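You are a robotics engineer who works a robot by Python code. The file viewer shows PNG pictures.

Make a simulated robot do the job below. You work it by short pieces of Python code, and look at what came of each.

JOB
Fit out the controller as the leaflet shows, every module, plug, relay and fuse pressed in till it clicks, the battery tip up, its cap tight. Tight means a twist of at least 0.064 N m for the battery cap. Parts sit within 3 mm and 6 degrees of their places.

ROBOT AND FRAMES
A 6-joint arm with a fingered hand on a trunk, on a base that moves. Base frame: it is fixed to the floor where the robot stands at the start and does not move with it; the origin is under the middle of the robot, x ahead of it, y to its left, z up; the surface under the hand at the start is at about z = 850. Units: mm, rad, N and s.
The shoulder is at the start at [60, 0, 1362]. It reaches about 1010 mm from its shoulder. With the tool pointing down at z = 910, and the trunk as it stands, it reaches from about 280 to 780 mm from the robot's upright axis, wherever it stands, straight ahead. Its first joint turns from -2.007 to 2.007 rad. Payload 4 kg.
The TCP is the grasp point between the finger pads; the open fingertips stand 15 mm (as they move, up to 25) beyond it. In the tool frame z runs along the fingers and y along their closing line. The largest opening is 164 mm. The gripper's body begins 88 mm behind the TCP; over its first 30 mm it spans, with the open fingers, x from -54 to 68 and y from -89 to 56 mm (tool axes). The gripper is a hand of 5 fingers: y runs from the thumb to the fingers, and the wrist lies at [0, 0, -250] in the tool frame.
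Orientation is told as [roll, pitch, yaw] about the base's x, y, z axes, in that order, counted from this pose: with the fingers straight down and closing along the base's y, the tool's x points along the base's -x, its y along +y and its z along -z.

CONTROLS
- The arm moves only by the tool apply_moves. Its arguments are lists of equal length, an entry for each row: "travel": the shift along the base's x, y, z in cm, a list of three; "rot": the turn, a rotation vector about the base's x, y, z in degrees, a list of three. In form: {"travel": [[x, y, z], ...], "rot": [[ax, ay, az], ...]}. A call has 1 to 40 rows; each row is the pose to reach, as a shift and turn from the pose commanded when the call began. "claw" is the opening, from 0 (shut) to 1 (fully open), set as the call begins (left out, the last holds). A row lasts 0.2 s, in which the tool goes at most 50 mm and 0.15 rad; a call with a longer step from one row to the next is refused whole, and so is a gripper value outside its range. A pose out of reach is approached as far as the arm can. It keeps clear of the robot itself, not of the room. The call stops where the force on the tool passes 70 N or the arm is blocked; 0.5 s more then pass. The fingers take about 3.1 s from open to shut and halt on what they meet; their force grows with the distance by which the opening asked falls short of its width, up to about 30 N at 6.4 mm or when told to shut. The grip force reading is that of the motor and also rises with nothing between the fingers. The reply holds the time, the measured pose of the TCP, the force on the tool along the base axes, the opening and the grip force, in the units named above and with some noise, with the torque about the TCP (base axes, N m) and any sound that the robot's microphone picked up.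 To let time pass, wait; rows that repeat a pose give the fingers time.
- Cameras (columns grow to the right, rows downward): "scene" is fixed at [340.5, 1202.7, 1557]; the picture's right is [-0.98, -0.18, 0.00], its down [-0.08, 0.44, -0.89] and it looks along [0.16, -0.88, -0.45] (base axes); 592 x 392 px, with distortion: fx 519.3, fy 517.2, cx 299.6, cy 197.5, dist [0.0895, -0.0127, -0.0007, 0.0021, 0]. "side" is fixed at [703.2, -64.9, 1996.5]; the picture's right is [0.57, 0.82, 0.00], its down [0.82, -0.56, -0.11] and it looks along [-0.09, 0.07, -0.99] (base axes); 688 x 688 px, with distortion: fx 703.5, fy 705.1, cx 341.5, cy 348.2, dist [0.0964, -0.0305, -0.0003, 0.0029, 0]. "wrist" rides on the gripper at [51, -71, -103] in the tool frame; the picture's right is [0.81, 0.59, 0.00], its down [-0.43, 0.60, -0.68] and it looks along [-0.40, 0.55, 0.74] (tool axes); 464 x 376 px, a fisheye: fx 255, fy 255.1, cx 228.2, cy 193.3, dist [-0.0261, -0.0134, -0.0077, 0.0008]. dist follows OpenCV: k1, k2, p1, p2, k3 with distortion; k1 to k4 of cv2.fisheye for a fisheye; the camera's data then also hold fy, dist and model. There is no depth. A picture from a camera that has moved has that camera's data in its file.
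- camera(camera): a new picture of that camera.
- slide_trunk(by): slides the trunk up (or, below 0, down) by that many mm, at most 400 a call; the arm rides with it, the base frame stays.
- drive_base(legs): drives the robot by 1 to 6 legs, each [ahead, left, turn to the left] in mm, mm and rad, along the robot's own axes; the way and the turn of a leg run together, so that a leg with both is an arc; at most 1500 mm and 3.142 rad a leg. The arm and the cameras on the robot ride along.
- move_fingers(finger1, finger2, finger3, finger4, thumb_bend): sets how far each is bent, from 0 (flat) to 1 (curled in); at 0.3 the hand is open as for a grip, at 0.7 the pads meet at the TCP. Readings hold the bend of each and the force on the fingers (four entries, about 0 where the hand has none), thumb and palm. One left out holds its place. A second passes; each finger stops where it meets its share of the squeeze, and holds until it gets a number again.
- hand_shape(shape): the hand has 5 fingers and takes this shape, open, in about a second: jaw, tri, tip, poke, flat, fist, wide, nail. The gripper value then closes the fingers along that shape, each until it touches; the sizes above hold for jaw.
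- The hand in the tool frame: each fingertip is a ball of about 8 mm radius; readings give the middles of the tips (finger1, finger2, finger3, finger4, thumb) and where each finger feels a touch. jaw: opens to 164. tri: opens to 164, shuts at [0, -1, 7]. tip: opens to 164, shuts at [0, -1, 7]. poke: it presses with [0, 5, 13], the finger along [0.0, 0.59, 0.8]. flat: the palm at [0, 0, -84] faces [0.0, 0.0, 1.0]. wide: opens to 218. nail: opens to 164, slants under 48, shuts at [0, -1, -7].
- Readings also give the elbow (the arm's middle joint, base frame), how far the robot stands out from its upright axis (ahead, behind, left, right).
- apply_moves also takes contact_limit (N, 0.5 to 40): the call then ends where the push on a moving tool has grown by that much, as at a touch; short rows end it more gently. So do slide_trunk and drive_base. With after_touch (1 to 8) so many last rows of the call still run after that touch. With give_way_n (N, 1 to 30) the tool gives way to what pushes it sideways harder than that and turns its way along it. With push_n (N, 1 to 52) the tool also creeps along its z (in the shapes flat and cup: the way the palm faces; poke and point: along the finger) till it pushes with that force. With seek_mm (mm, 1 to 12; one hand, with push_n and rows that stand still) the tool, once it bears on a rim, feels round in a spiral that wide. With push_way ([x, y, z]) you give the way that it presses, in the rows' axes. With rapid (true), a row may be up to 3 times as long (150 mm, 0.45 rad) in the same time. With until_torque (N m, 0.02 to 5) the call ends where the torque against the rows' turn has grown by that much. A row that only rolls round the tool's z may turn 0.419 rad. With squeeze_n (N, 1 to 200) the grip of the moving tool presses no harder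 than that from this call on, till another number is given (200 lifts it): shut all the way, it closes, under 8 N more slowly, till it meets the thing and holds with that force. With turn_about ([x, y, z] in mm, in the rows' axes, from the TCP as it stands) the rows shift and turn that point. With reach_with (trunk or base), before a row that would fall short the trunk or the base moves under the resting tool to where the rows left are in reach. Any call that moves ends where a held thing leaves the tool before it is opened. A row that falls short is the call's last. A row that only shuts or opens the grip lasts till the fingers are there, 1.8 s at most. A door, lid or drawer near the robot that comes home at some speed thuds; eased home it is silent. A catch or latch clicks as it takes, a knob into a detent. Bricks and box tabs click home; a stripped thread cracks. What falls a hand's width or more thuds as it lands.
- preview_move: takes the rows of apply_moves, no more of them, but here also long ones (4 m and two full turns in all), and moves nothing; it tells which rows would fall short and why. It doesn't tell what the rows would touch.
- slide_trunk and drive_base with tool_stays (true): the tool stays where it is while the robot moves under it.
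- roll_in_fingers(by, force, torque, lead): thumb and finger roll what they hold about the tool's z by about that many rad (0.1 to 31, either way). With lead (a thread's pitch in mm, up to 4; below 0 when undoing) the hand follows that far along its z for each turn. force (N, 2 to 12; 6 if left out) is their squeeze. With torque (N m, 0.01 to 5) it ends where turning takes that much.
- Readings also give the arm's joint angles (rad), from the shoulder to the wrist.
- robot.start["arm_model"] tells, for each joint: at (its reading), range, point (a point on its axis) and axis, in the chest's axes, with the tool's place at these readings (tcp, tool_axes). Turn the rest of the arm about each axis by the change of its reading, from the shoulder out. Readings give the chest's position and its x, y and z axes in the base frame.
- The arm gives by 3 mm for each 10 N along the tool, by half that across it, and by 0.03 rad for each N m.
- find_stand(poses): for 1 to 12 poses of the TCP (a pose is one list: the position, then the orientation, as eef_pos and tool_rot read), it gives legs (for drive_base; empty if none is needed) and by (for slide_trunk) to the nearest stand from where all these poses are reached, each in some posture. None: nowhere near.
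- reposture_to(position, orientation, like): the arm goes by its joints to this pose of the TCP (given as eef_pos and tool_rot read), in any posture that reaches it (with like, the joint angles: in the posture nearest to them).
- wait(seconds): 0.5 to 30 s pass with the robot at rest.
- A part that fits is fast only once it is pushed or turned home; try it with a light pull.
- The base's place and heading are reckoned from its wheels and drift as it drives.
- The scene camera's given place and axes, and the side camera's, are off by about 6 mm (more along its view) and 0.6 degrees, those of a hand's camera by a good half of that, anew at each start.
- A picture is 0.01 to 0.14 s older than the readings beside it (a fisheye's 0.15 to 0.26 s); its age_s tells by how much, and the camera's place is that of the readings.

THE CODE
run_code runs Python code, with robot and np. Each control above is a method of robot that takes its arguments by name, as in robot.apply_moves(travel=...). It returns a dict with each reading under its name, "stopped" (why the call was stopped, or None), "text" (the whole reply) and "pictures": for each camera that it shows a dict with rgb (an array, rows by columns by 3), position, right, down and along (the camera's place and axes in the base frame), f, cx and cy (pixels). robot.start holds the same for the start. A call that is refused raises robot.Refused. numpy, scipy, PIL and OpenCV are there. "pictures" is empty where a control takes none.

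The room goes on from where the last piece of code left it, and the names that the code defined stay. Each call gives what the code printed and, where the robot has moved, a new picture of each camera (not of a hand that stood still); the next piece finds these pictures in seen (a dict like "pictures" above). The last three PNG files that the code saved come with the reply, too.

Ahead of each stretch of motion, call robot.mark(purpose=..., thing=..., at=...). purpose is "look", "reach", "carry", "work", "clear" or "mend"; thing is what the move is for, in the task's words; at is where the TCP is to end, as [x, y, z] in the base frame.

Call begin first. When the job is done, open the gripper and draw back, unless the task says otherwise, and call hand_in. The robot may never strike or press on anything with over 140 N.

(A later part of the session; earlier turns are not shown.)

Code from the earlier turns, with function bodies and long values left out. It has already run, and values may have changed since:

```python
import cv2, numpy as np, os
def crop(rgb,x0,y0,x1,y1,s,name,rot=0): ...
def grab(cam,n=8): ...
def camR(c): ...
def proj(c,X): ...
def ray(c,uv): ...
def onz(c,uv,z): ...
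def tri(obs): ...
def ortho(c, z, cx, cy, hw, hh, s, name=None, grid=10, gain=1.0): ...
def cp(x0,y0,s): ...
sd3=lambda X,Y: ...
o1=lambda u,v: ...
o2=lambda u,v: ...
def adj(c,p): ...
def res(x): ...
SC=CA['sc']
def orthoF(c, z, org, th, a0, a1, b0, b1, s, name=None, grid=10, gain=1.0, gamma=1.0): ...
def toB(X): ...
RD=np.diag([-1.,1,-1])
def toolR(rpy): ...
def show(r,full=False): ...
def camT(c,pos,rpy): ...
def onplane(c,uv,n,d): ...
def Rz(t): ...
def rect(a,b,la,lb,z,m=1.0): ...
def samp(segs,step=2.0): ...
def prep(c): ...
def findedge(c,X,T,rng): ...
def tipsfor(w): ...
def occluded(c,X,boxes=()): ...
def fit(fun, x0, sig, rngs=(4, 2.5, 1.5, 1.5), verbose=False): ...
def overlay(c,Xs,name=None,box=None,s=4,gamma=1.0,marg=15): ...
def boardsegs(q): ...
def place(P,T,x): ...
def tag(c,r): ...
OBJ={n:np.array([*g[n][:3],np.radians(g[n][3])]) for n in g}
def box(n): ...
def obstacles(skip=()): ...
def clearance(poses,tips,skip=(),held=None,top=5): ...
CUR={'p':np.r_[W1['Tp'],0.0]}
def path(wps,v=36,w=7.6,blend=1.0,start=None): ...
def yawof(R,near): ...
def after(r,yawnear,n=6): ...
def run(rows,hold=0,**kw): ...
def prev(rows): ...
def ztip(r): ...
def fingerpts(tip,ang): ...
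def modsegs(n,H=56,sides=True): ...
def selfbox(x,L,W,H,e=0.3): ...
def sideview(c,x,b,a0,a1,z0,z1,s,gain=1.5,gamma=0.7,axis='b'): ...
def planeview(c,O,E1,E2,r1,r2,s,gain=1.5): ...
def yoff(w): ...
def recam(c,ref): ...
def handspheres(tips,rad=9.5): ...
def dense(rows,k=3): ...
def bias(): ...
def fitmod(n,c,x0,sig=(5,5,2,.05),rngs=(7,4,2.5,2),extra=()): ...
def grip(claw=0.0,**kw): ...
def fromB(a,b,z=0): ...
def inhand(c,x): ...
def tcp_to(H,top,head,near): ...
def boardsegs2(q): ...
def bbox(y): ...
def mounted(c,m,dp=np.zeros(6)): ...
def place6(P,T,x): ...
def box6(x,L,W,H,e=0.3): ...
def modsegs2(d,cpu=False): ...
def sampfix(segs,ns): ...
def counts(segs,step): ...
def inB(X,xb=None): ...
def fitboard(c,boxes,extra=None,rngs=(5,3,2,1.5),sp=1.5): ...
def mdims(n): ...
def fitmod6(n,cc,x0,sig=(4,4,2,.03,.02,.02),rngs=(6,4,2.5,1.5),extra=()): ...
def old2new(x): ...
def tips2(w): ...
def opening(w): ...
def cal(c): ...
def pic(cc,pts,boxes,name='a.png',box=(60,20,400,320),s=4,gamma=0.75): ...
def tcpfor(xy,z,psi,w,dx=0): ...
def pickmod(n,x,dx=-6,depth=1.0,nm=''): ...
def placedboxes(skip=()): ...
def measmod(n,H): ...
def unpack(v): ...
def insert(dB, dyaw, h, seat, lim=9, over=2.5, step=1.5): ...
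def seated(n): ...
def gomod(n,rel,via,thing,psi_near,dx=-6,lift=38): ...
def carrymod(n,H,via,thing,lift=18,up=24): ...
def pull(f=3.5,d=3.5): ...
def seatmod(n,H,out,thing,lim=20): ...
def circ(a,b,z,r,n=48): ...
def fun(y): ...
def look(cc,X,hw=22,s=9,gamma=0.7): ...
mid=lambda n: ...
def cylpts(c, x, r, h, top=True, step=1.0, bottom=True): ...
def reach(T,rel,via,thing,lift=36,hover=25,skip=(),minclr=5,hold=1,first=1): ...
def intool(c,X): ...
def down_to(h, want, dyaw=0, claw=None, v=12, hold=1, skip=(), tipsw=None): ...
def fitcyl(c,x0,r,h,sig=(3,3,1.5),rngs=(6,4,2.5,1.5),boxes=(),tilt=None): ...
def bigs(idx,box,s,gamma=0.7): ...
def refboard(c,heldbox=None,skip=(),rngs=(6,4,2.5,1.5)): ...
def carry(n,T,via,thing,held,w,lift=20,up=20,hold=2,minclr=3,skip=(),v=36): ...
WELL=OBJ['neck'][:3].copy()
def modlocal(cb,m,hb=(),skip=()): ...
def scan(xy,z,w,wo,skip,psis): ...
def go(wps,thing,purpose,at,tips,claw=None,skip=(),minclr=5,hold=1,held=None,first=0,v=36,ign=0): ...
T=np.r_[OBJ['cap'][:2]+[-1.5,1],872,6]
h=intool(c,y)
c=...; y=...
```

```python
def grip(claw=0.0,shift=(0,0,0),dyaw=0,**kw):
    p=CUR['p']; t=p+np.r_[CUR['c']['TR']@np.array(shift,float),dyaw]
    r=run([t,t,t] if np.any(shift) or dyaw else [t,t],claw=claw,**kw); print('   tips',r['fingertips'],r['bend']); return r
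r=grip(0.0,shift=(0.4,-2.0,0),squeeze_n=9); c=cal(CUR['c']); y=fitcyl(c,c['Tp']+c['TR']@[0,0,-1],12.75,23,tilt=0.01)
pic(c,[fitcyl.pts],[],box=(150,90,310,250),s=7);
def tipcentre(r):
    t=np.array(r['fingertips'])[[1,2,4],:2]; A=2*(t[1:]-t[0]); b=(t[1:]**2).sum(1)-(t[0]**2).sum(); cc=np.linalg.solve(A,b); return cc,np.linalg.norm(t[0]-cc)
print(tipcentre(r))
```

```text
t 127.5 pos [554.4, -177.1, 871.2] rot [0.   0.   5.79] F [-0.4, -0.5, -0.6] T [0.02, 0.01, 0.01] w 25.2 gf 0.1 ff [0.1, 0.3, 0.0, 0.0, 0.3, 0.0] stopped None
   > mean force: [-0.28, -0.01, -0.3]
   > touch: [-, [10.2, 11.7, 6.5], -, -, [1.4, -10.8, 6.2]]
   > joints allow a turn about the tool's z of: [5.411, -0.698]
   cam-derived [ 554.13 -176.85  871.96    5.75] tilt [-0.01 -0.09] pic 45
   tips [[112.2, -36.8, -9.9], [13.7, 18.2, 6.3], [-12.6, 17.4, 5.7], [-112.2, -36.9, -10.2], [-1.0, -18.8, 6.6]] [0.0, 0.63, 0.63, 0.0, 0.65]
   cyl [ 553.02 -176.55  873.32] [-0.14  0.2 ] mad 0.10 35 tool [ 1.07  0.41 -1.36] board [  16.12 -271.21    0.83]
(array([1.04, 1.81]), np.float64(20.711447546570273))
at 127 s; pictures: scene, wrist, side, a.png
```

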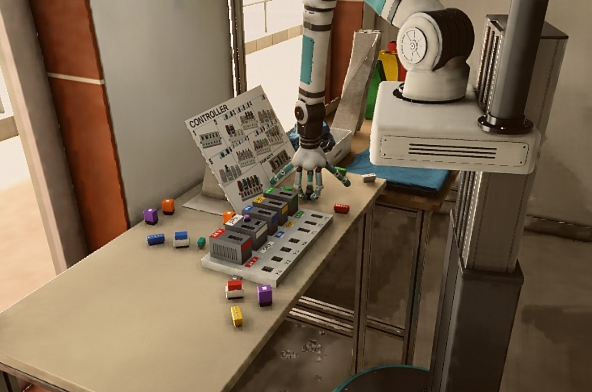

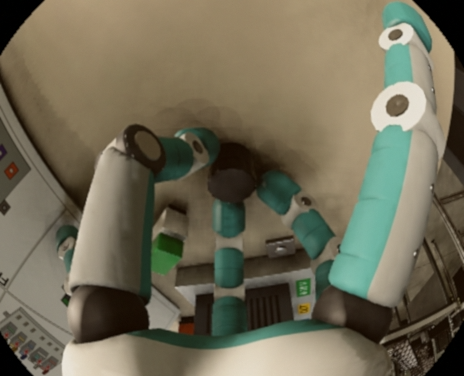

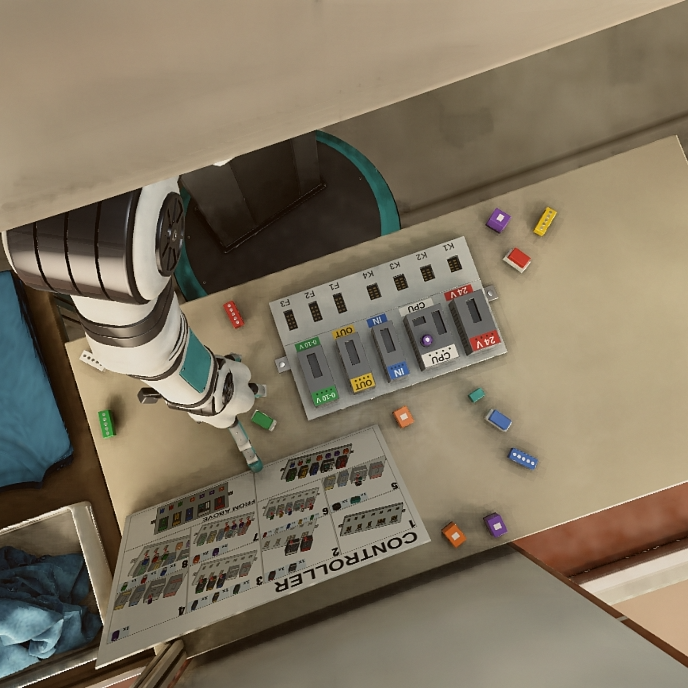

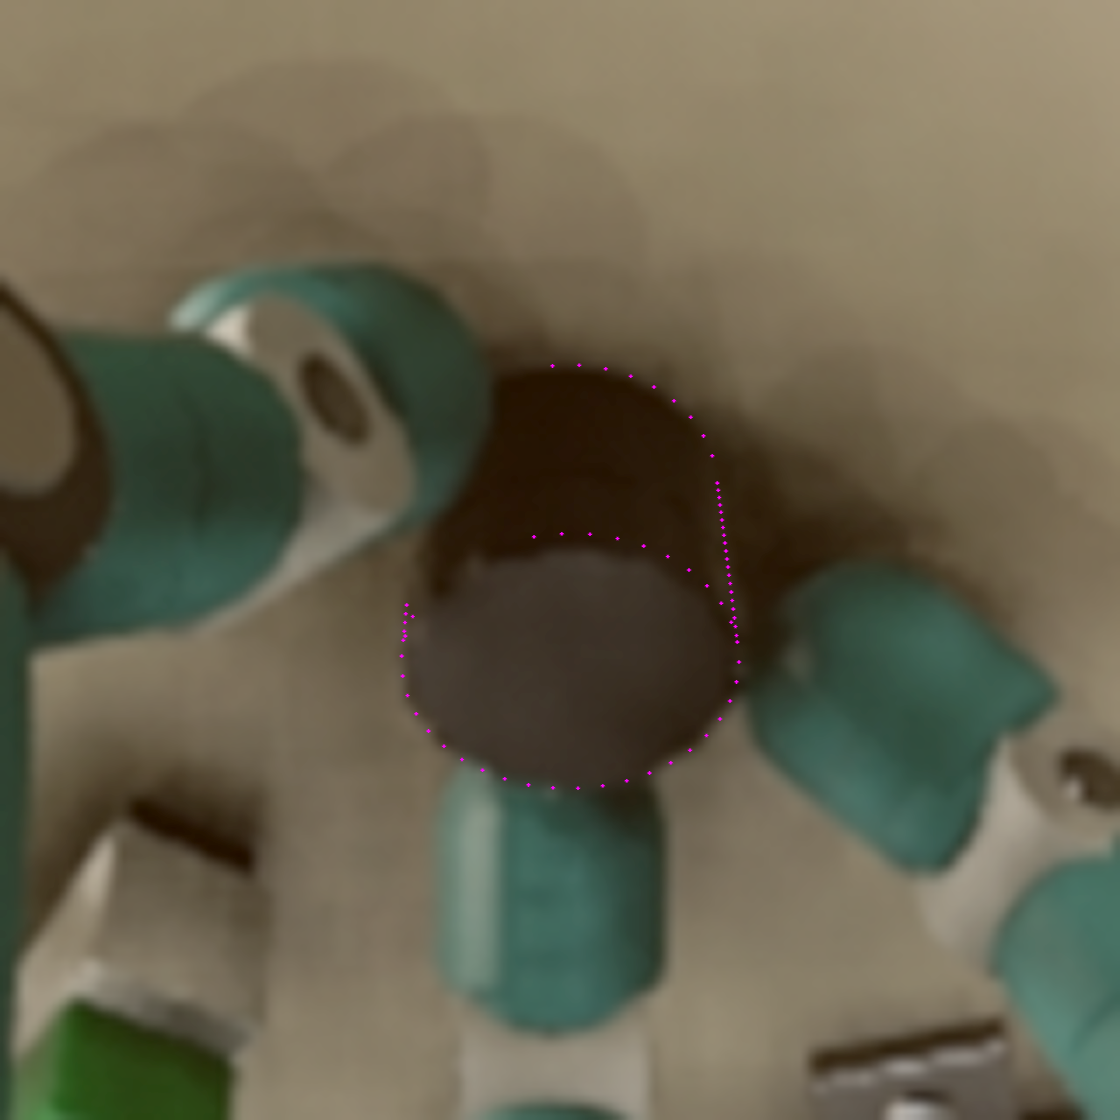

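```python
r=robot.wait(seconds=0.8); after(r,CUR['p'][3]); print(r['fingertips'],tipcentre(r))
c=cal(CUR['c']); y=fitcyl(c,c['Tp']+c['TR']@[0.5,0,-1.3],12.75,23,tilt=0.01)
pic(c,[fitcyl.pts],[],box=(150,90,310,250),s=7);
```

```text
t 128.3 pos [554.4, -177.1, 871.2] rot [0.   0.   5.79] F [-0.9, 0.4, 0.5] T [0.02, -0.01, -0.02] w 22.3 gf 6.2 ff [0.1, 3.6, 3.0, 0.0, 5.5, 0.1] stopped None
   > mean force: [-0.24, 0.28, -0.09]
   > touch: [-, [10.7, 11.4, 6.3], [-7.5, 11.1, 6.7], -, [0.2, -10.2, 4.9]]
   cam-derived [ 554.12 -176.75  871.86    5.75] tilt [-0.01 -0.09] pic 46
[[106.0, -33.7, -5.3], [12.8, 18.4, 5.9], [-10.5, 15.3, 5.8], [-106.6, -34.5, -4.9], [-0.3, -16.2, 6.9]] (array([3.09, 2.3 ]), np.float64(18.80525401937053))
   cyl [ 552.28 -174.97  874.12] [-0.02 -0.14] mad 0.12 35 tool [ 1.65  1.95 -2.27] board [  14.99 -269.88    1.64]
at 128 s; pictures: scene, wrist, side, a.png
```

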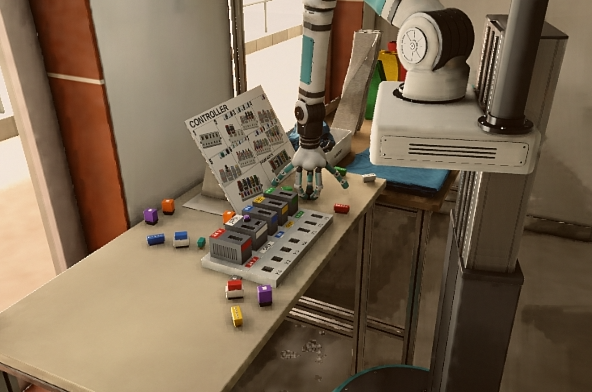

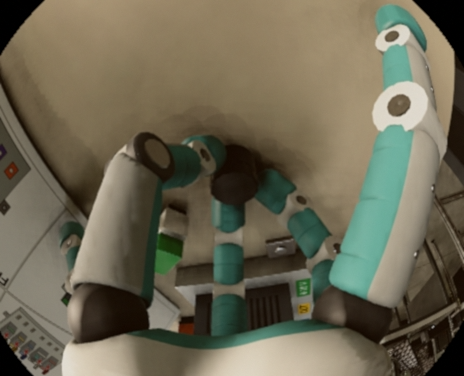

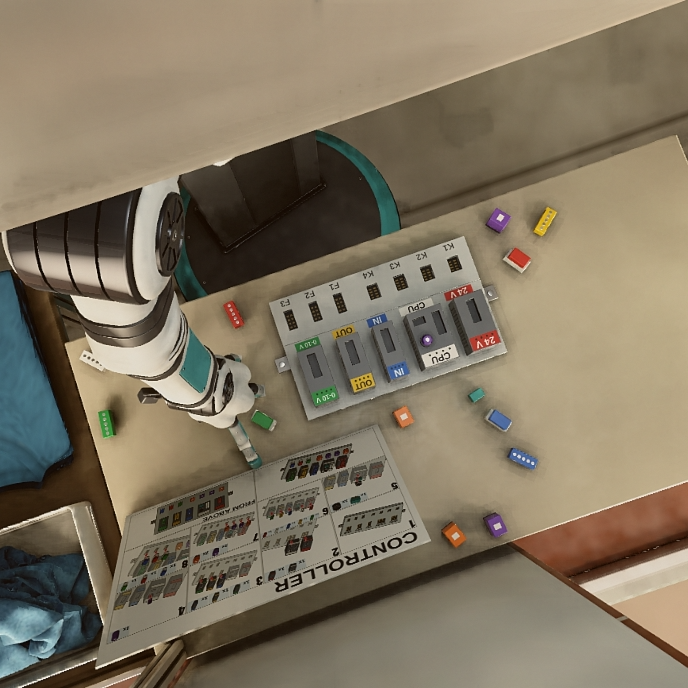

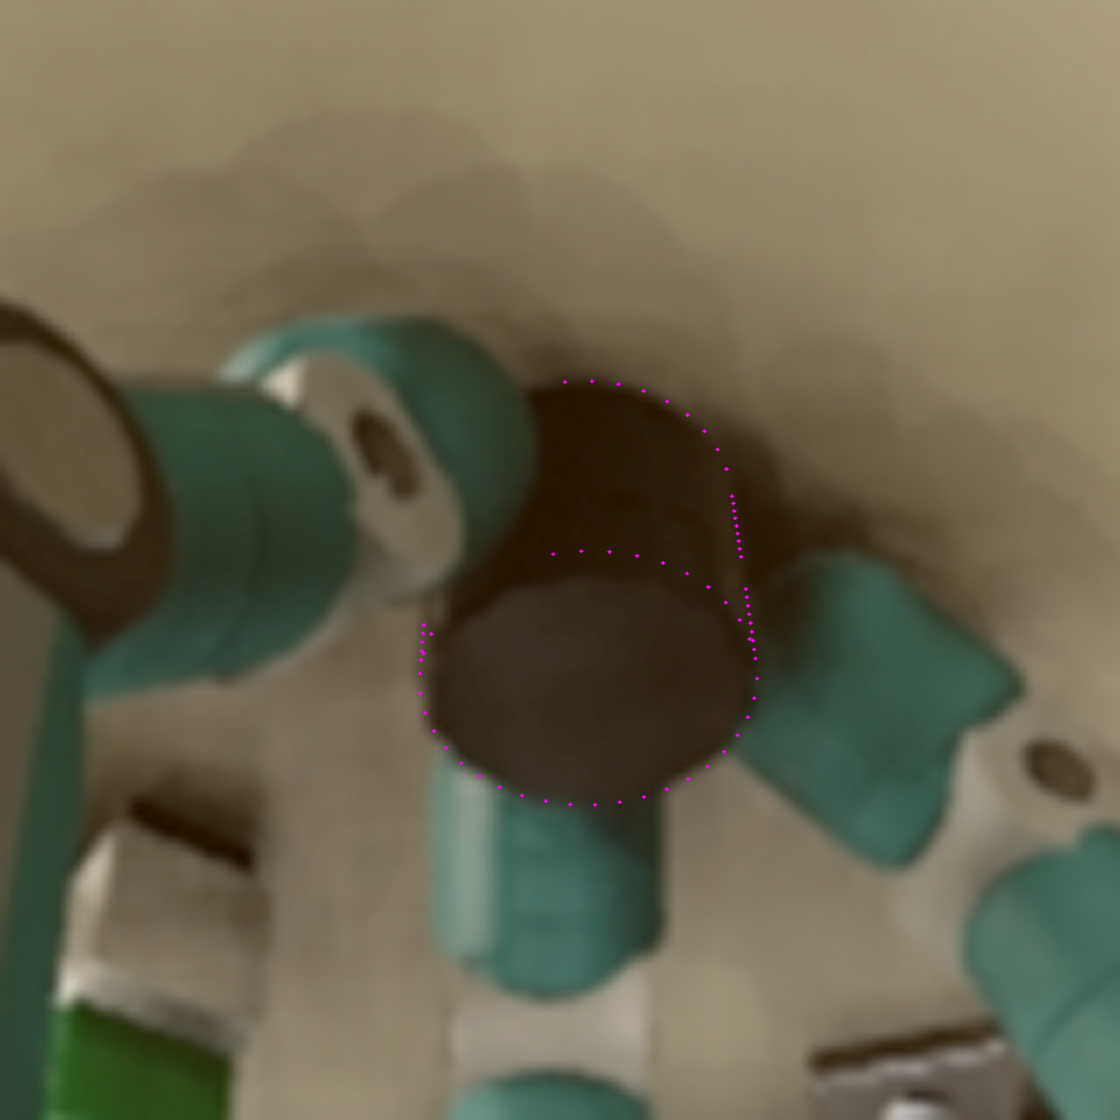

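```python
HC=np.array([2.0,2.0,-2.0]); psi=76
T=np.r_[WELL+[0,0,23+10.5]-Rz(np.radians(psi))@RD@HC,psi]
r=carry('cap',T,[[575,-130,968,12],[640,70,988,70]],'battery cap',(HC+[-13,-13,0],HC+[13,13,23]),22,lift=62,up=16,minclr=3)
c=CUR['c']; x0=c['Tp']+c['TR']@HC; hb=selfbox(np.r_[x0,0],24,24,24,-1)
cb=refboard(c,hb,skip=['cap'])
y=fitcyl(cb,cb['Tp']+cb['TR']@HC,12.75,23,sig=(1.5,1.5,.7),tilt=0.02,rngs=(4,2.5,1.5))
xc=modlocal(cb,'cpu',[hb],['cap']); well=place6(np.array([[4.2,-12.2,7.6]]),np.zeros((1,3)),xc)[0][0]
print('by tool',inB(cb['Tp']+cb['TR']@HC)-inB(well),'by picture',inB(y)-inB(well),r['fingertips'],tipcentre(r))
overlay(cb,[refboard.pts,fitcyl.pts[~occluded(cb,fitcyl.pts)],circ(*well,9.75)[0]],'a.png',box=(110,40,350,280),s=5.5,gamma=0.6);
n4=recam(grab('scene',8),SC); crop(n4['rgb'],215,180,285,250,14,'b.png')
```

```text
[665.93 120.85 966.19  76.  ] 15 [('bat', (4.0, 'held', 41)), ('neck', (10.5, 'held', 41)), ('cpu', (18.1, 'held', 41)), ('fgreen', (22.1, 'f3', 0)), ('m24', (24.2, 'f4', 41))]
t 132.6 pos [666.4, 122.3, 965.1] rot [-0.06  0.17 75.75] F [-0.6, -0.7, 0.2] T [0.02, 0.0, -0.01] w 22.3 gf 8.7 ff [0.0, 5.0, 4.4, 0.0, 8.3, 0.0] stopped None
   > mean force: [0.03, -0.1, -0.24]
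   > touch: [-, [9.8, 11.9, 5.1], [-6.7, 9.7, 4.6], -, [0.0, -11.8, 5.5]]
   > joints allow a turn about the tool's z of: [5.76, -0.175]
   cam-derived [665.61 121.59 966.05  75.83] tilt [-0.02 -0.03] pic 47
   board fit: cam shift [ 0.06 -0.11 -0.24] [-0.19  0.   -0.04] n 743 mad 0.22
   cyl [664.36 120.36 968.73] [-0.49  1.68] mad 0.27 34 tool [ 1.42  0.99 -2.93] board [46.27 44.45 96.25]
   cpu [662.62 132.17 927.19] [-15.04   0.07  -0.2 ] n 203 mad 0.14 | board [41.52 55.4  54.7 ] dyaw 0.05
by tool [-0.43  0.67 33.03] by picture [ 0.57  1.26 33.95] [[88.9, -28.9, 4.9], [12.7, 16.6, 6.4], [-10.9, 14.6, 5.6], [-89.6, -29.2, 5.1], [-0.3, -16.2, 6.9]] (array([2.07, 1.84]), np.float64(18.192918205612862))
at 133 s; pictures: scene, wrist, side, a.png, b.png
```

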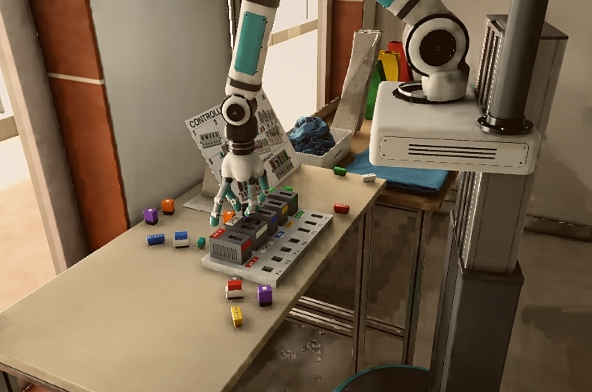

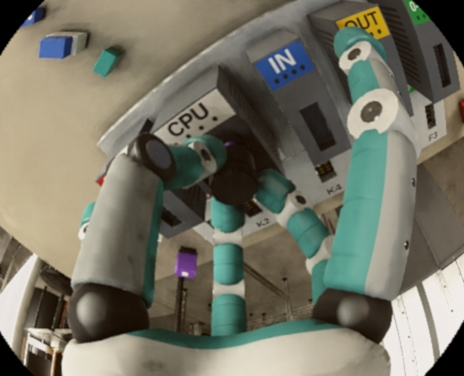

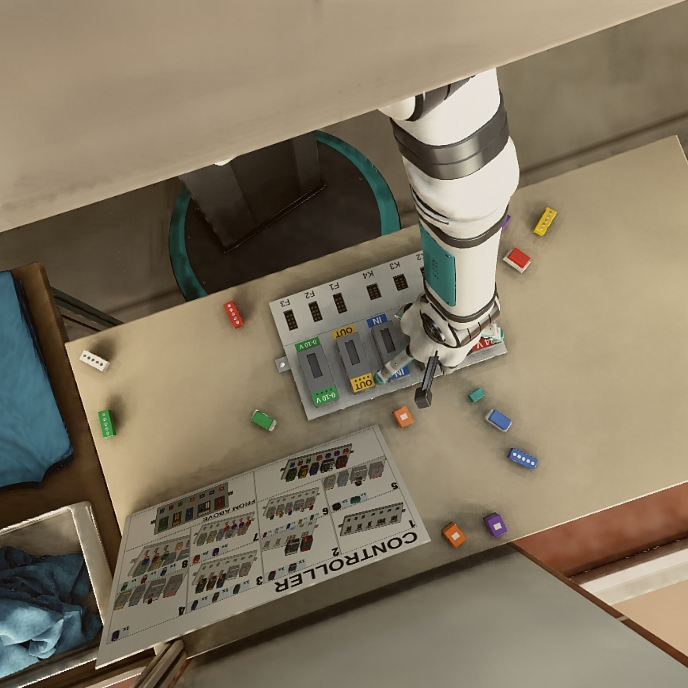

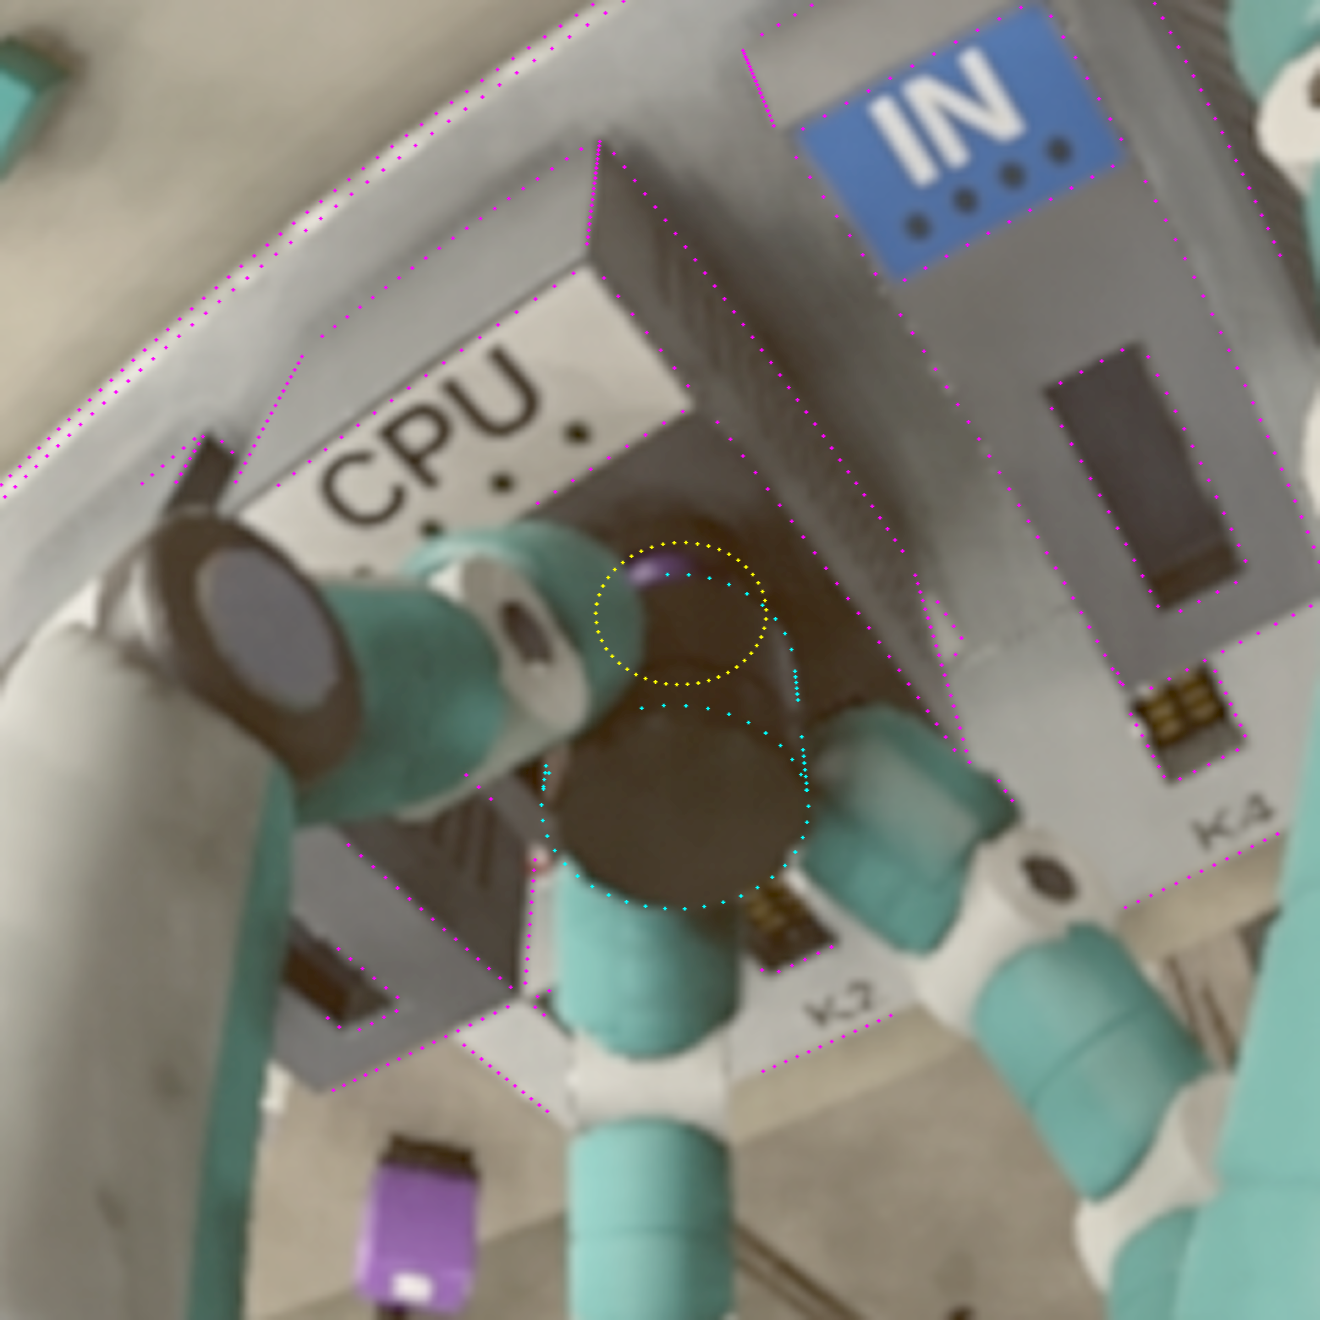

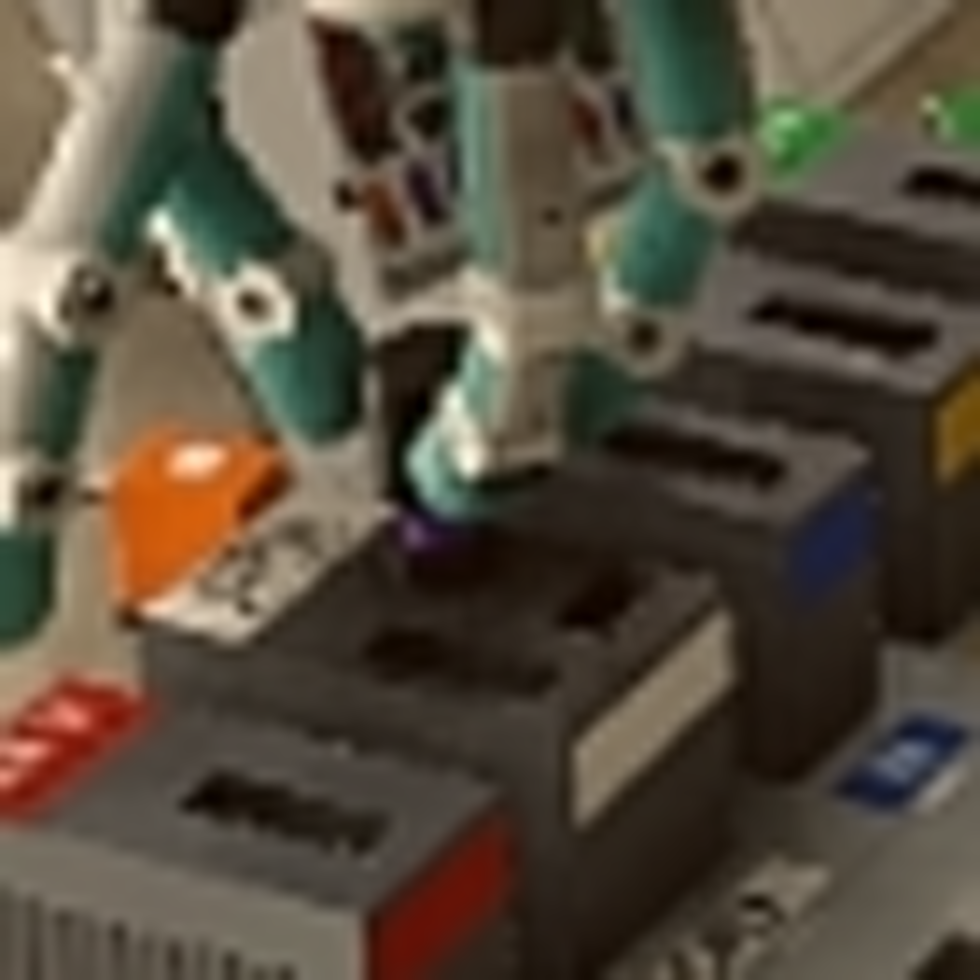

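```python
robot.mark(purpose='carry',thing='battery cap',at=list(CUR['p'][:3]-[0,0,15]))
z_h=cb['Tp'][2]
r=insert([-0.1,-0.8],0,10.5,7.0,lim=3.5,over=1); c=CUR['c']; print(r['fingertips'],tipcentre(r))
hb=selfbox(np.r_[c['Tp']+c['TR']@HC,0],24,24,24,-1); cb=refboard(c,hb,skip=['cap'])
y=fitcyl(cb,cb['Tp']+cb['TR']@HC,12.75,23,sig=(1.5,1.5,.7),tilt=0.02,rngs=(4,2.5,1.5))
print('true sink',z_h-cb['Tp'][2],'by tool',inB(cb['Tp']+cb['TR']@HC)-inB(WELL),'by picture',inB(y)-inB(WELL))
overlay(cb,[refboard.pts,fitcyl.pts[~occluded(cb,fitcyl.pts)]],'a.png',box=(150,80,310,240),s=7,gamma=0.5);
n4=recam(grab('scene',8),SC); crop(n4['rgb'],215,180,285,250,14,'b.png')
```

```text
t 135.1 pos [667.7, 121.6, 951.2] rot [-0.06  0.17 75.75] F [0.4, 1.7, -1.6] T [-0.01, 0.04, 0.03] w 22.4 gf 8.8 ff [0.1, 5.1, 5.0, 0.1, 8.0, 0.0] stopped stopped in row 10: the force on the tool changed by as much as was asked; the commanded pose now lies on the row's line, as far along as the tool got
   > touch: [-, [10.3, 12.2, 5.5], [-7.8, 9.4, 5.2], -, [0.7, -11.5, 5.8]]
   > joints allow a turn about the tool's z of: [5.76, -0.175]
   > stopped in row 10: the force on the tool changed by as much as was asked; the commanded pose now lies on the row's line, as far along as the tool got
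   cam-derived [666.52 121.39 952.37  75.84] tilt [-0.12  0.01] pic 48
   sunk 13.7 of 17.5 no sound
[[88.9, -28.9, 4.9], [11.6, 16.8, 5.9], [-10.9, 14.6, 5.6], [-89.6, -29.2, 5.1], [-0.3, -16.2, 6.9]] (array([1.72, 1.72]), np.float64(18.03140345941834))
   board fit: cam shift [-0.9  -1.01 -0.6 ] [-0.09  0.02 -0.05] n 674 mad 0.22
   cyl [663.86 119.27 954.61] [-0.17  0.63] mad 0.11 33 tool [ 1.52  1.43 -2.84] board [46.07 43.27 82.12]
true sink 14.039832653632288 by tool [-0.19 -0.52 19.08] by picture [ 0.37 -0.03 19.92]
at 135 s; pictures: scene, wrist, side, a.png, b.png
```

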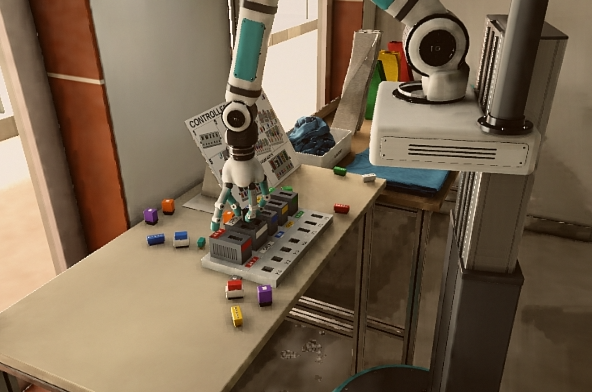

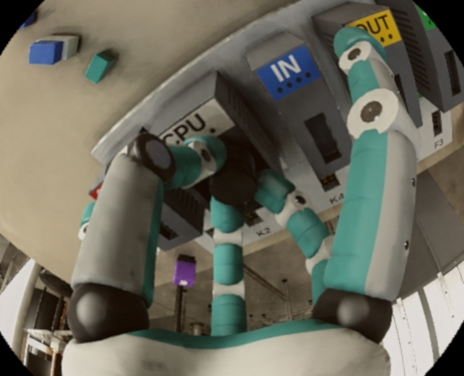

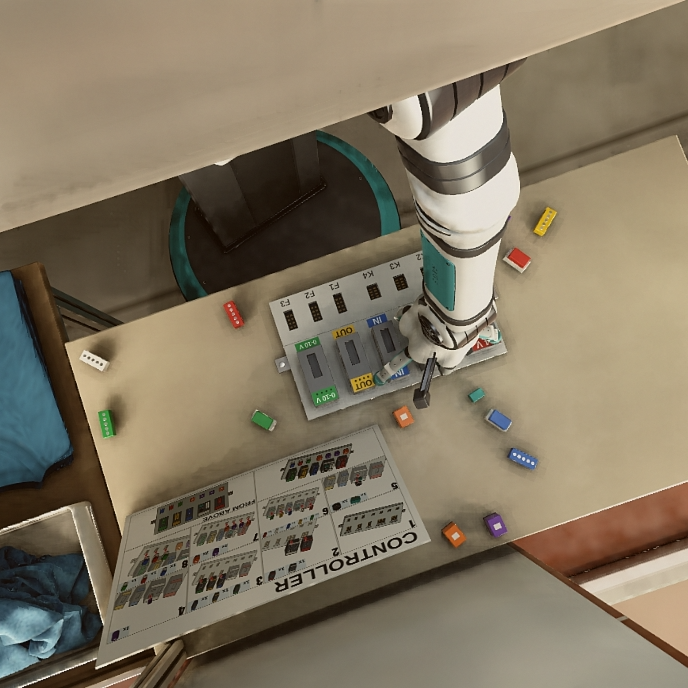

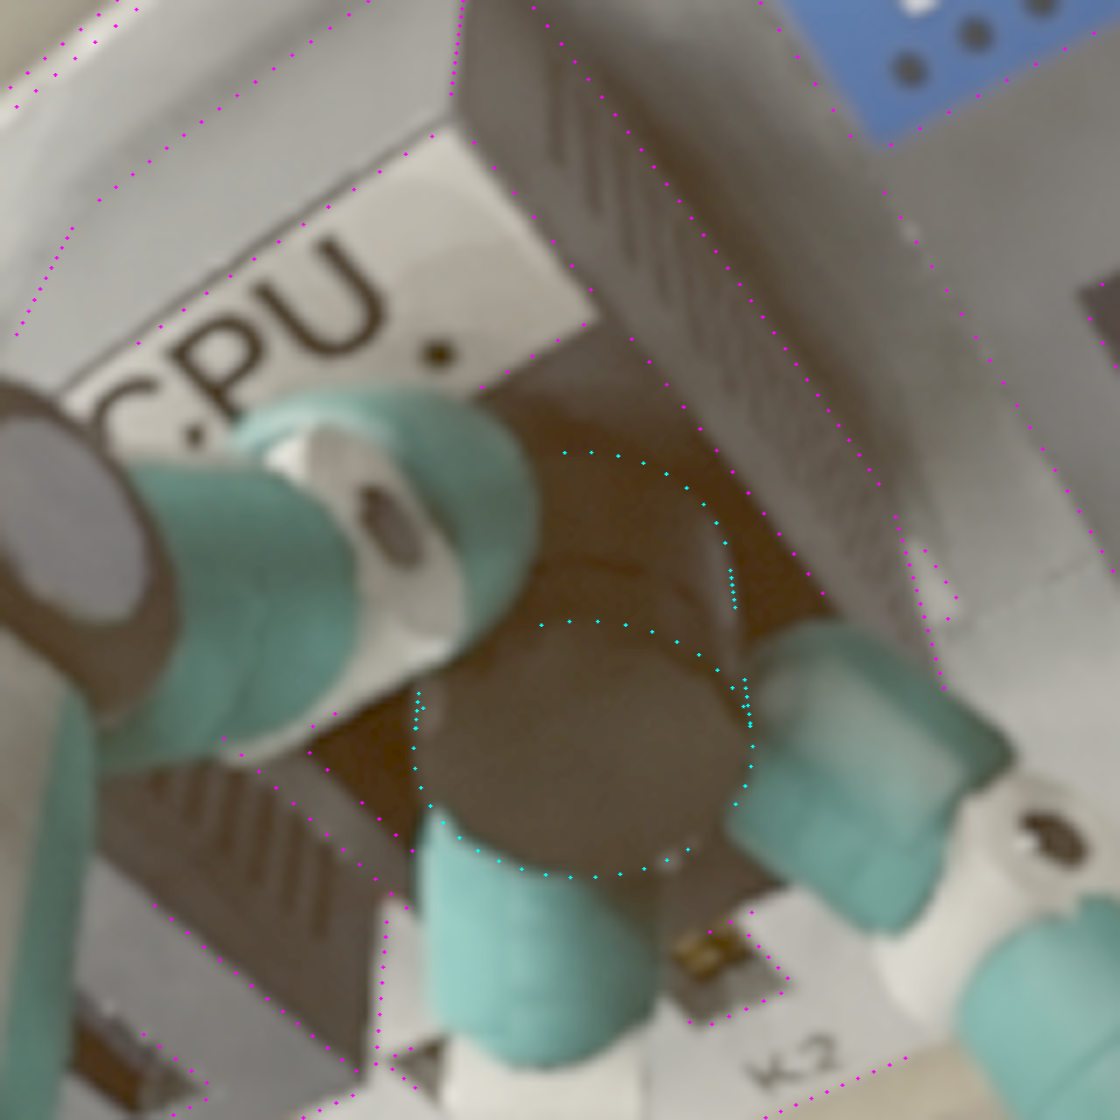

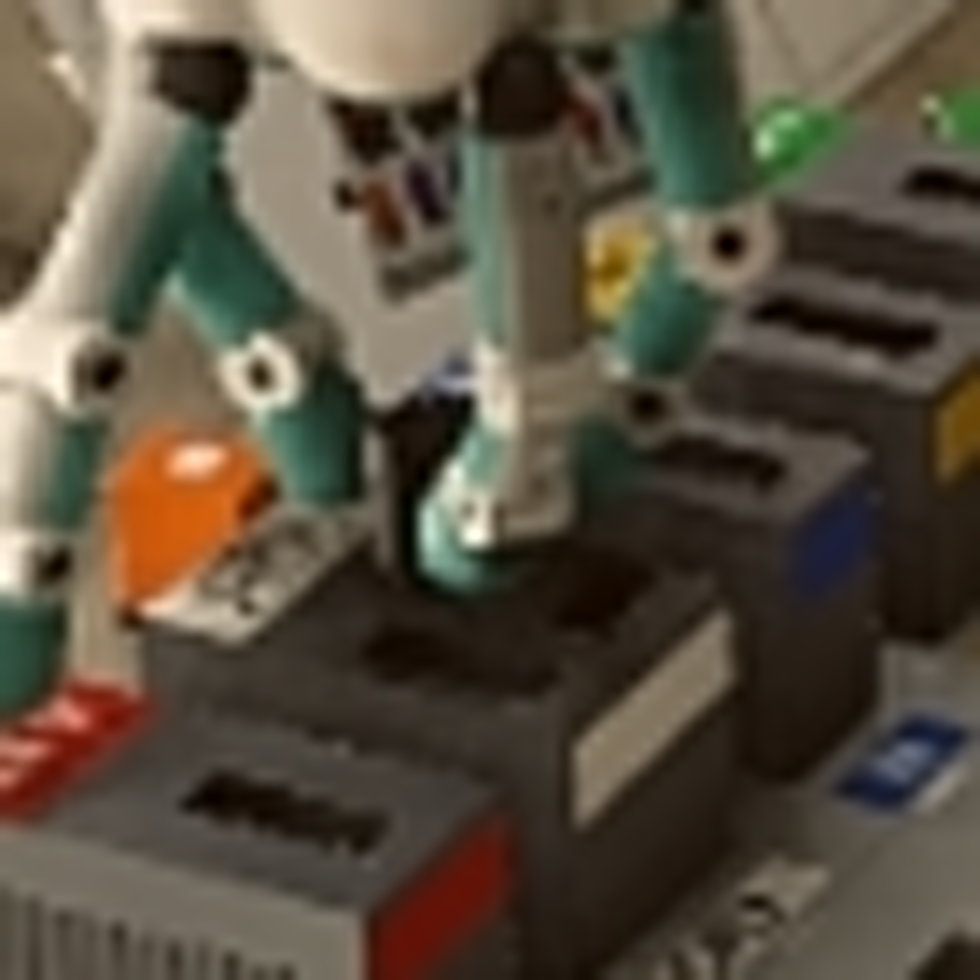

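```python
def screw(total,n,tq,push=3,off=(1.6,1.5),ease=True):
    p=CUR['p'].copy(); R0=CUR['c']['TR']; o=R0@np.r_[off,0]; o[2]=0
    w=np.ones(n); 
    if ease: w[0]=0.4; w[1]=0.75
    ang=np.cumsum(w)/w.sum()*total
    r=robot.apply_moves(travel=[[0,0,0]]*n,rot=[[0,0,-float(a)] for a in ang],turn_about=[float(v) for v in o],push_n=push,until_torque=tq)
    c=after(r,p[3]-total/2); CUR['p']=CUR['m'].copy(); print('   turned %.1f'%(p[3]-CUR['m'][3]),'dz %.1f'%(CUR['m'][2]-p[2]),r['fingertips'],tipcentre(r)); return r
robot.mark(purpose='work',thing='battery cap',at=[float(v) for v in WELL+[0,0,14]])
r=screw(245,38,0.085); c=CUR['c']
hb=selfbox(np.r_[c['Tp']+c['TR']@HC,0],24,24,24,-1); cb=refboard(c,hb,skip=['cap'])
y=fitcyl(cb,cb['Tp']+cb['TR']@HC,12.75,23,sig=(1.5,1.5,.7),tilt=0.02,rngs=(4,2.5,1.5))
print('by tool',inB(cb['Tp']+cb['TR']@HC)-inB(WELL),'by picture',inB(y)-inB(WELL))
overlay(cb,[refboard.pts,fitcyl.pts[~occluded(cb,fitcyl.pts)]],'a.png',box=(150,80,310,240),s=7,gamma=0.5);
```

```text
t 143.1 pos [661.9, 121.8, 948.1] rot [   0.17   -0.06 -169.31] F [0.2, 2.2, 3.6] T [0.03, -0.02, 0.04] w 22.3 gf 9.1 ff [0.0, 4.4, 4.4, 0.0, 9.4, 0.0] stopped None
   > touch: [-, [9.5, 12.1, 4.2], [-7.6, 9.0, 3.9], -, [0.0, -10.4, 5.7]]
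   > joints allow a turn about the tool's z of: [1.571, -4.363]
   cam-derived [ 661.34  120.84  948.88 -169.33] tilt [-0.12  0.17] pic 49
   turned 245.2 dz -3.5 [[88.9, -28.9, 4.9], [12.1, 15.7, 5.8], [-10.5, 13.8, 5.5], [-89.6, -29.2, 5.1], [-0.3, -16.2, 6.9]] (array([1.93, 1.29]), np.float64(17.63440812315369))
   board fit: cam shift [ 0.38 -0.6  -0.56] [-0.06 -0.23  2.96] n 626 mad 0.17
   cyl [663.3  117.86 951.27] [-0.72  0.25] mad 0.13 41 tool [ 0.98  2.69 -2.93] board [45.9  41.76 78.78]
by tool [ 0.77 -0.45 15.64] by picture [ 0.2  -1.54 16.58]
at 143 s; pictures: scene, wrist, side, a.png
```

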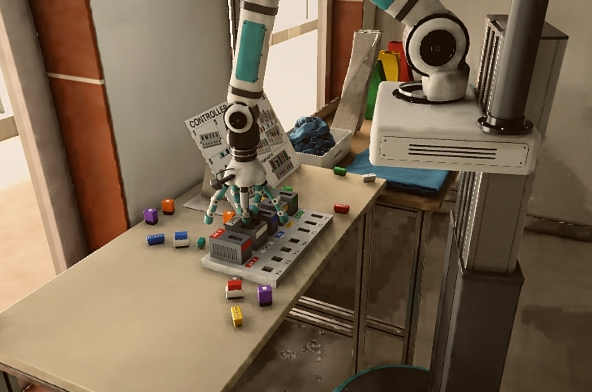

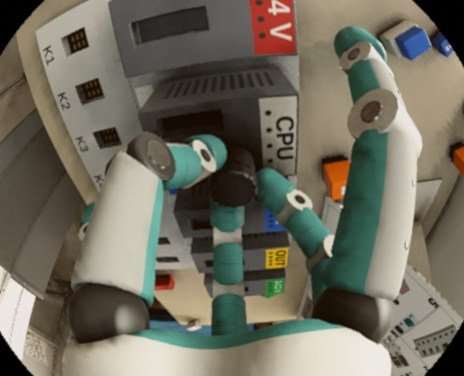

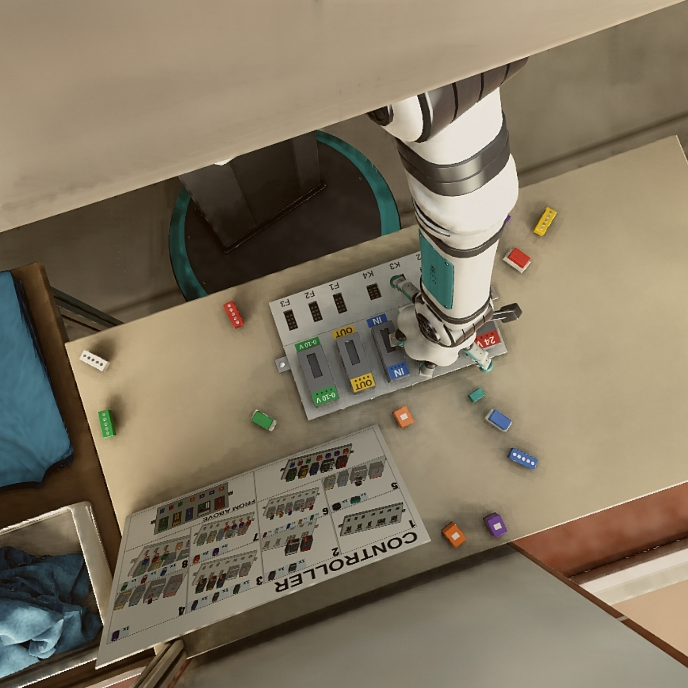

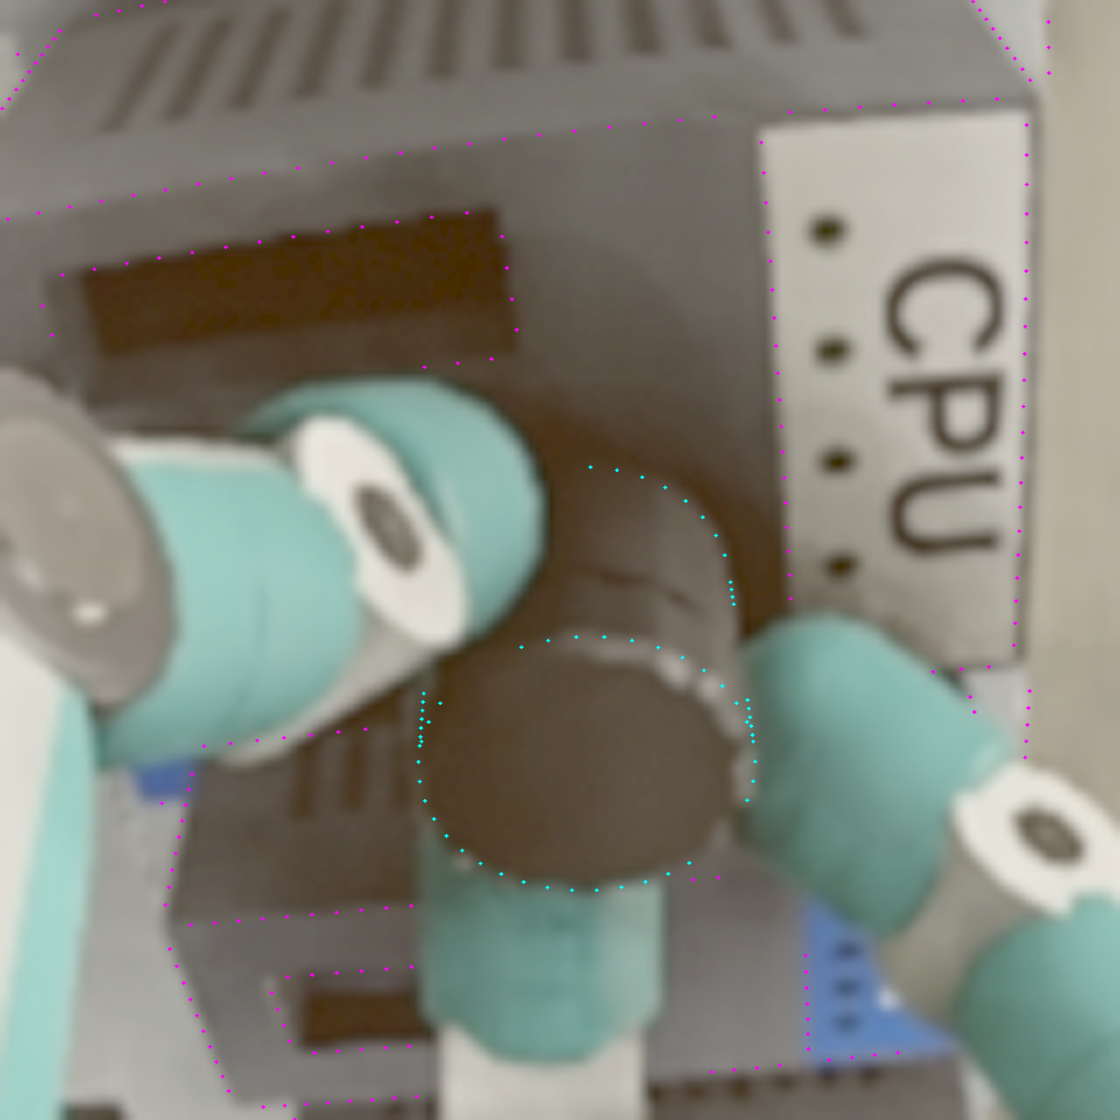

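```python
r=screw(78,30,0.085,off=(1.5,1.8)); 
def meanT(n=1,s=0.5):
    r=robot.wait(seconds=s); after(r,CUR['p'][3]); return r
print(r['text'])
```

```text
t 149.4 pos [665.9, 122.4, 947.4] rot [  0.29   0.17 113.04] F [-0.4, 1.2, 2.9] T [0.0, 0.05, 0.0] w 22.6 gf 9.0 ff [0.0, 4.5, 4.8, 0.1, 8.4, 0.0] stopped None
   > touch: [-, [8.6, 12.1, 3.7], [-8.1, 10.2, 4.9], -, [0.5, -9.3, 5.3]]
   > joints allow a turn about the tool's z of: [0.175, -5.76]
   cam-derived [ 664.8   121.81  948.29 -247.03] tilt [-0.16  0.37] pic 50
   turned 77.7 dz -0.6 [[88.9, -28.9, 4.9], [11.7, 16.7, 4.3], [-10.5, 13.8, 5.5], [-89.6, -29.2, 5.1], [-0.3, -16.2, 6.9]] (array([2.4 , 1.45]), np.float64(17.858437571510162))
t: 149.4
eef_pos: [665.9, 122.4, 947.4]
tool_rot: [0.005, 0.003, 1.973]
contact_force: [-0.4, 1.2, 2.9]
ft_torque: [0.0, 0.05, 0.0]
grip_width: 22.6
grasp_force: 9.0
shape: tri
bend: [0.27, 0.64, 0.65, 0.27, 0.65]
finger forces: [0.0, 4.5, 4.8, 0.1, 8.4, 0.0]
fingertips: [[88.9, -28.9, 4.9], [11.7, 16.7, 4.3], [-10.5, 13.8, 5.5], [-89.6, -29.2, 5.1], [-0.3, -16.2, 6.9]]
touch: [-, [8.6, 12.1, 3.7], [-8.1, 10.2, 4.9], -, [0.5, -9.3, 5.3]]
joint angles: [-0.056, 0.785, 0.0, 2.135, -0.007, 0.225, 2.803]
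elbow: [536.7, 117.3, 1584.4]
joints allow a turn about the tool's z of: [0.175, -5.76]
trunk travel left (down, up): [-890.0, 100.0]
robot x, y, heading: [200.3, 101.6, -0.001]
stands out: [578.0, 340.0, 308.0, 308.0]
chest position: [204.2, 101.0, 1360.4]
chest axes: [[1.0, 0.0001, -0.0013], [-0.0001, 1.0, -0.0013], [0.0013, 0.0013, 1.0]]
at 149 s; pictures: scene, wrist, side
```

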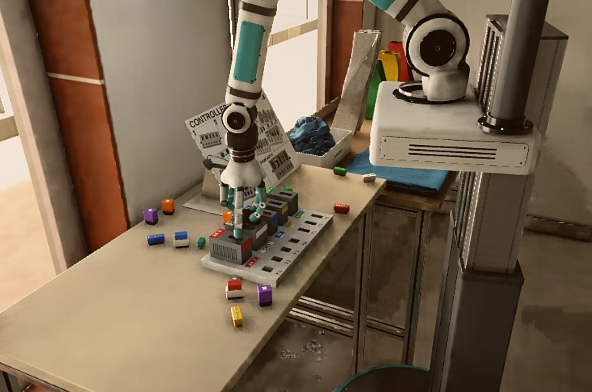

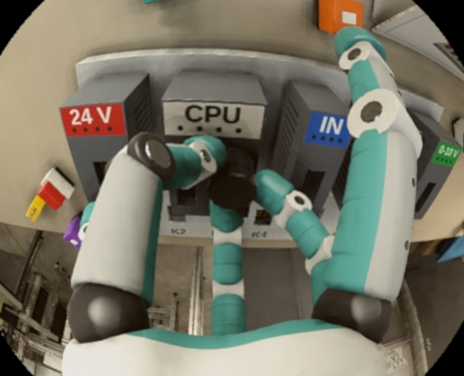

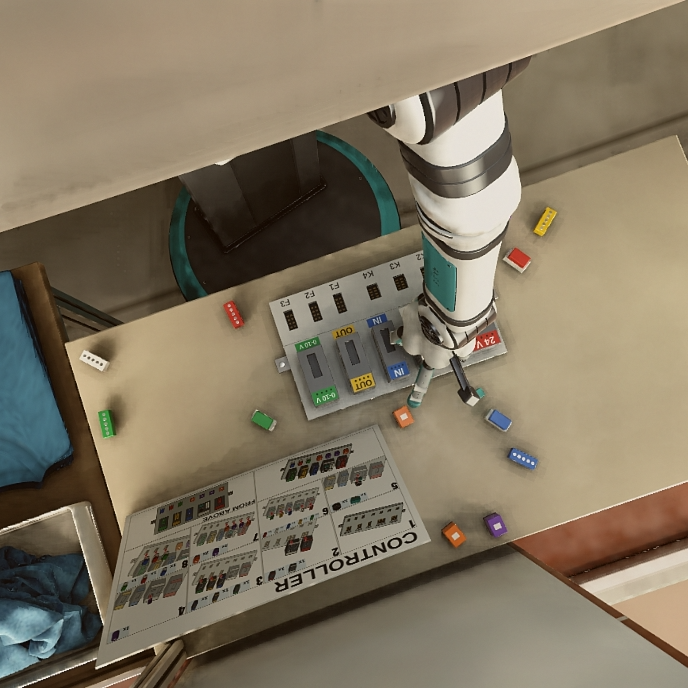

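```python
c=CUR['c']; hb=selfbox(np.r_[c['Tp']+c['TR']@HC,0],24,24,24,-1); cb=refboard(c,hb,skip=['cap'])
print('tcp rel well',inB(cb['Tp'])-inB(WELL))
e=WELL-cb['Tp']; p=CUR['p']; p1=p+np.r_[e[:2],0.8,0]
n=10; u=np.cumsum([0.4,0.8]+[1]*6+[0.7,0.3]); u/=u[-1]
rows=np.vstack([p,p1]+[p1+[0,0,0,180*k] for k in u])
robot.mark(purpose='work',thing='battery cap',at=[float(v) for v in p1[:3]])
r=run(rows,hold=1,claw=40/164); c=CUR['c']
cb=refboard(c,hb,skip=['cap']); y=fitcyl(cb,WELL+[0,0,16],12.75,23,sig=(.7,.7,1.5),rngs=(4,2.5,1.5)); print('cap',inB(y)-inB(WELL),'tcp',inB(cb['Tp'])-inB(WELL))
overlay(cb,[refboard.pts,fitcyl.pts[~occluded(cb,fitcyl.pts)]],'a.png',box=(150,80,310,240),s=7,gamma=0.5);
```

```text
board fit: cam shift [ 0.22 -1.14 -0.61] [-0.04 -0.29  1.6 ] n 712 mad 0.20
tcp rel well [ 1.13  1.62 13.  ]
t 153.3 pos [664.8, 120.4, 947.1] rot [ -0.23   0.06 -66.92] F [0.0, -0.1, 0.3] T [-0.02, 0.0, 0.02] w 41.1 gf 0.1 ff [0.0, 0.1, 0.1, 0.0, 0.0, 0.0] stopped None
   > joints allow a turn about the tool's z of: [3.316, -2.618]
   cam-derived [662.26 120.39 947.45 -66.97] tilt [-0.06  0.11] pic 51
   board fit: cam shift [ 0.22 -0.37  0.07] [ 0.11 -0.13 -0.57] n 860 mad 0.20
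   cyl [664.02 118.18 951.99] [] mad 0.37 54 tool [-2.27  0.72 -4.47] board [46.51 42.26 79.5 ]
cap [ 0.81 -1.04 17.3 ] tcp [-1.15  0.33 12.83]
at 153 s; pictures: scene, wrist, side, a.png
```

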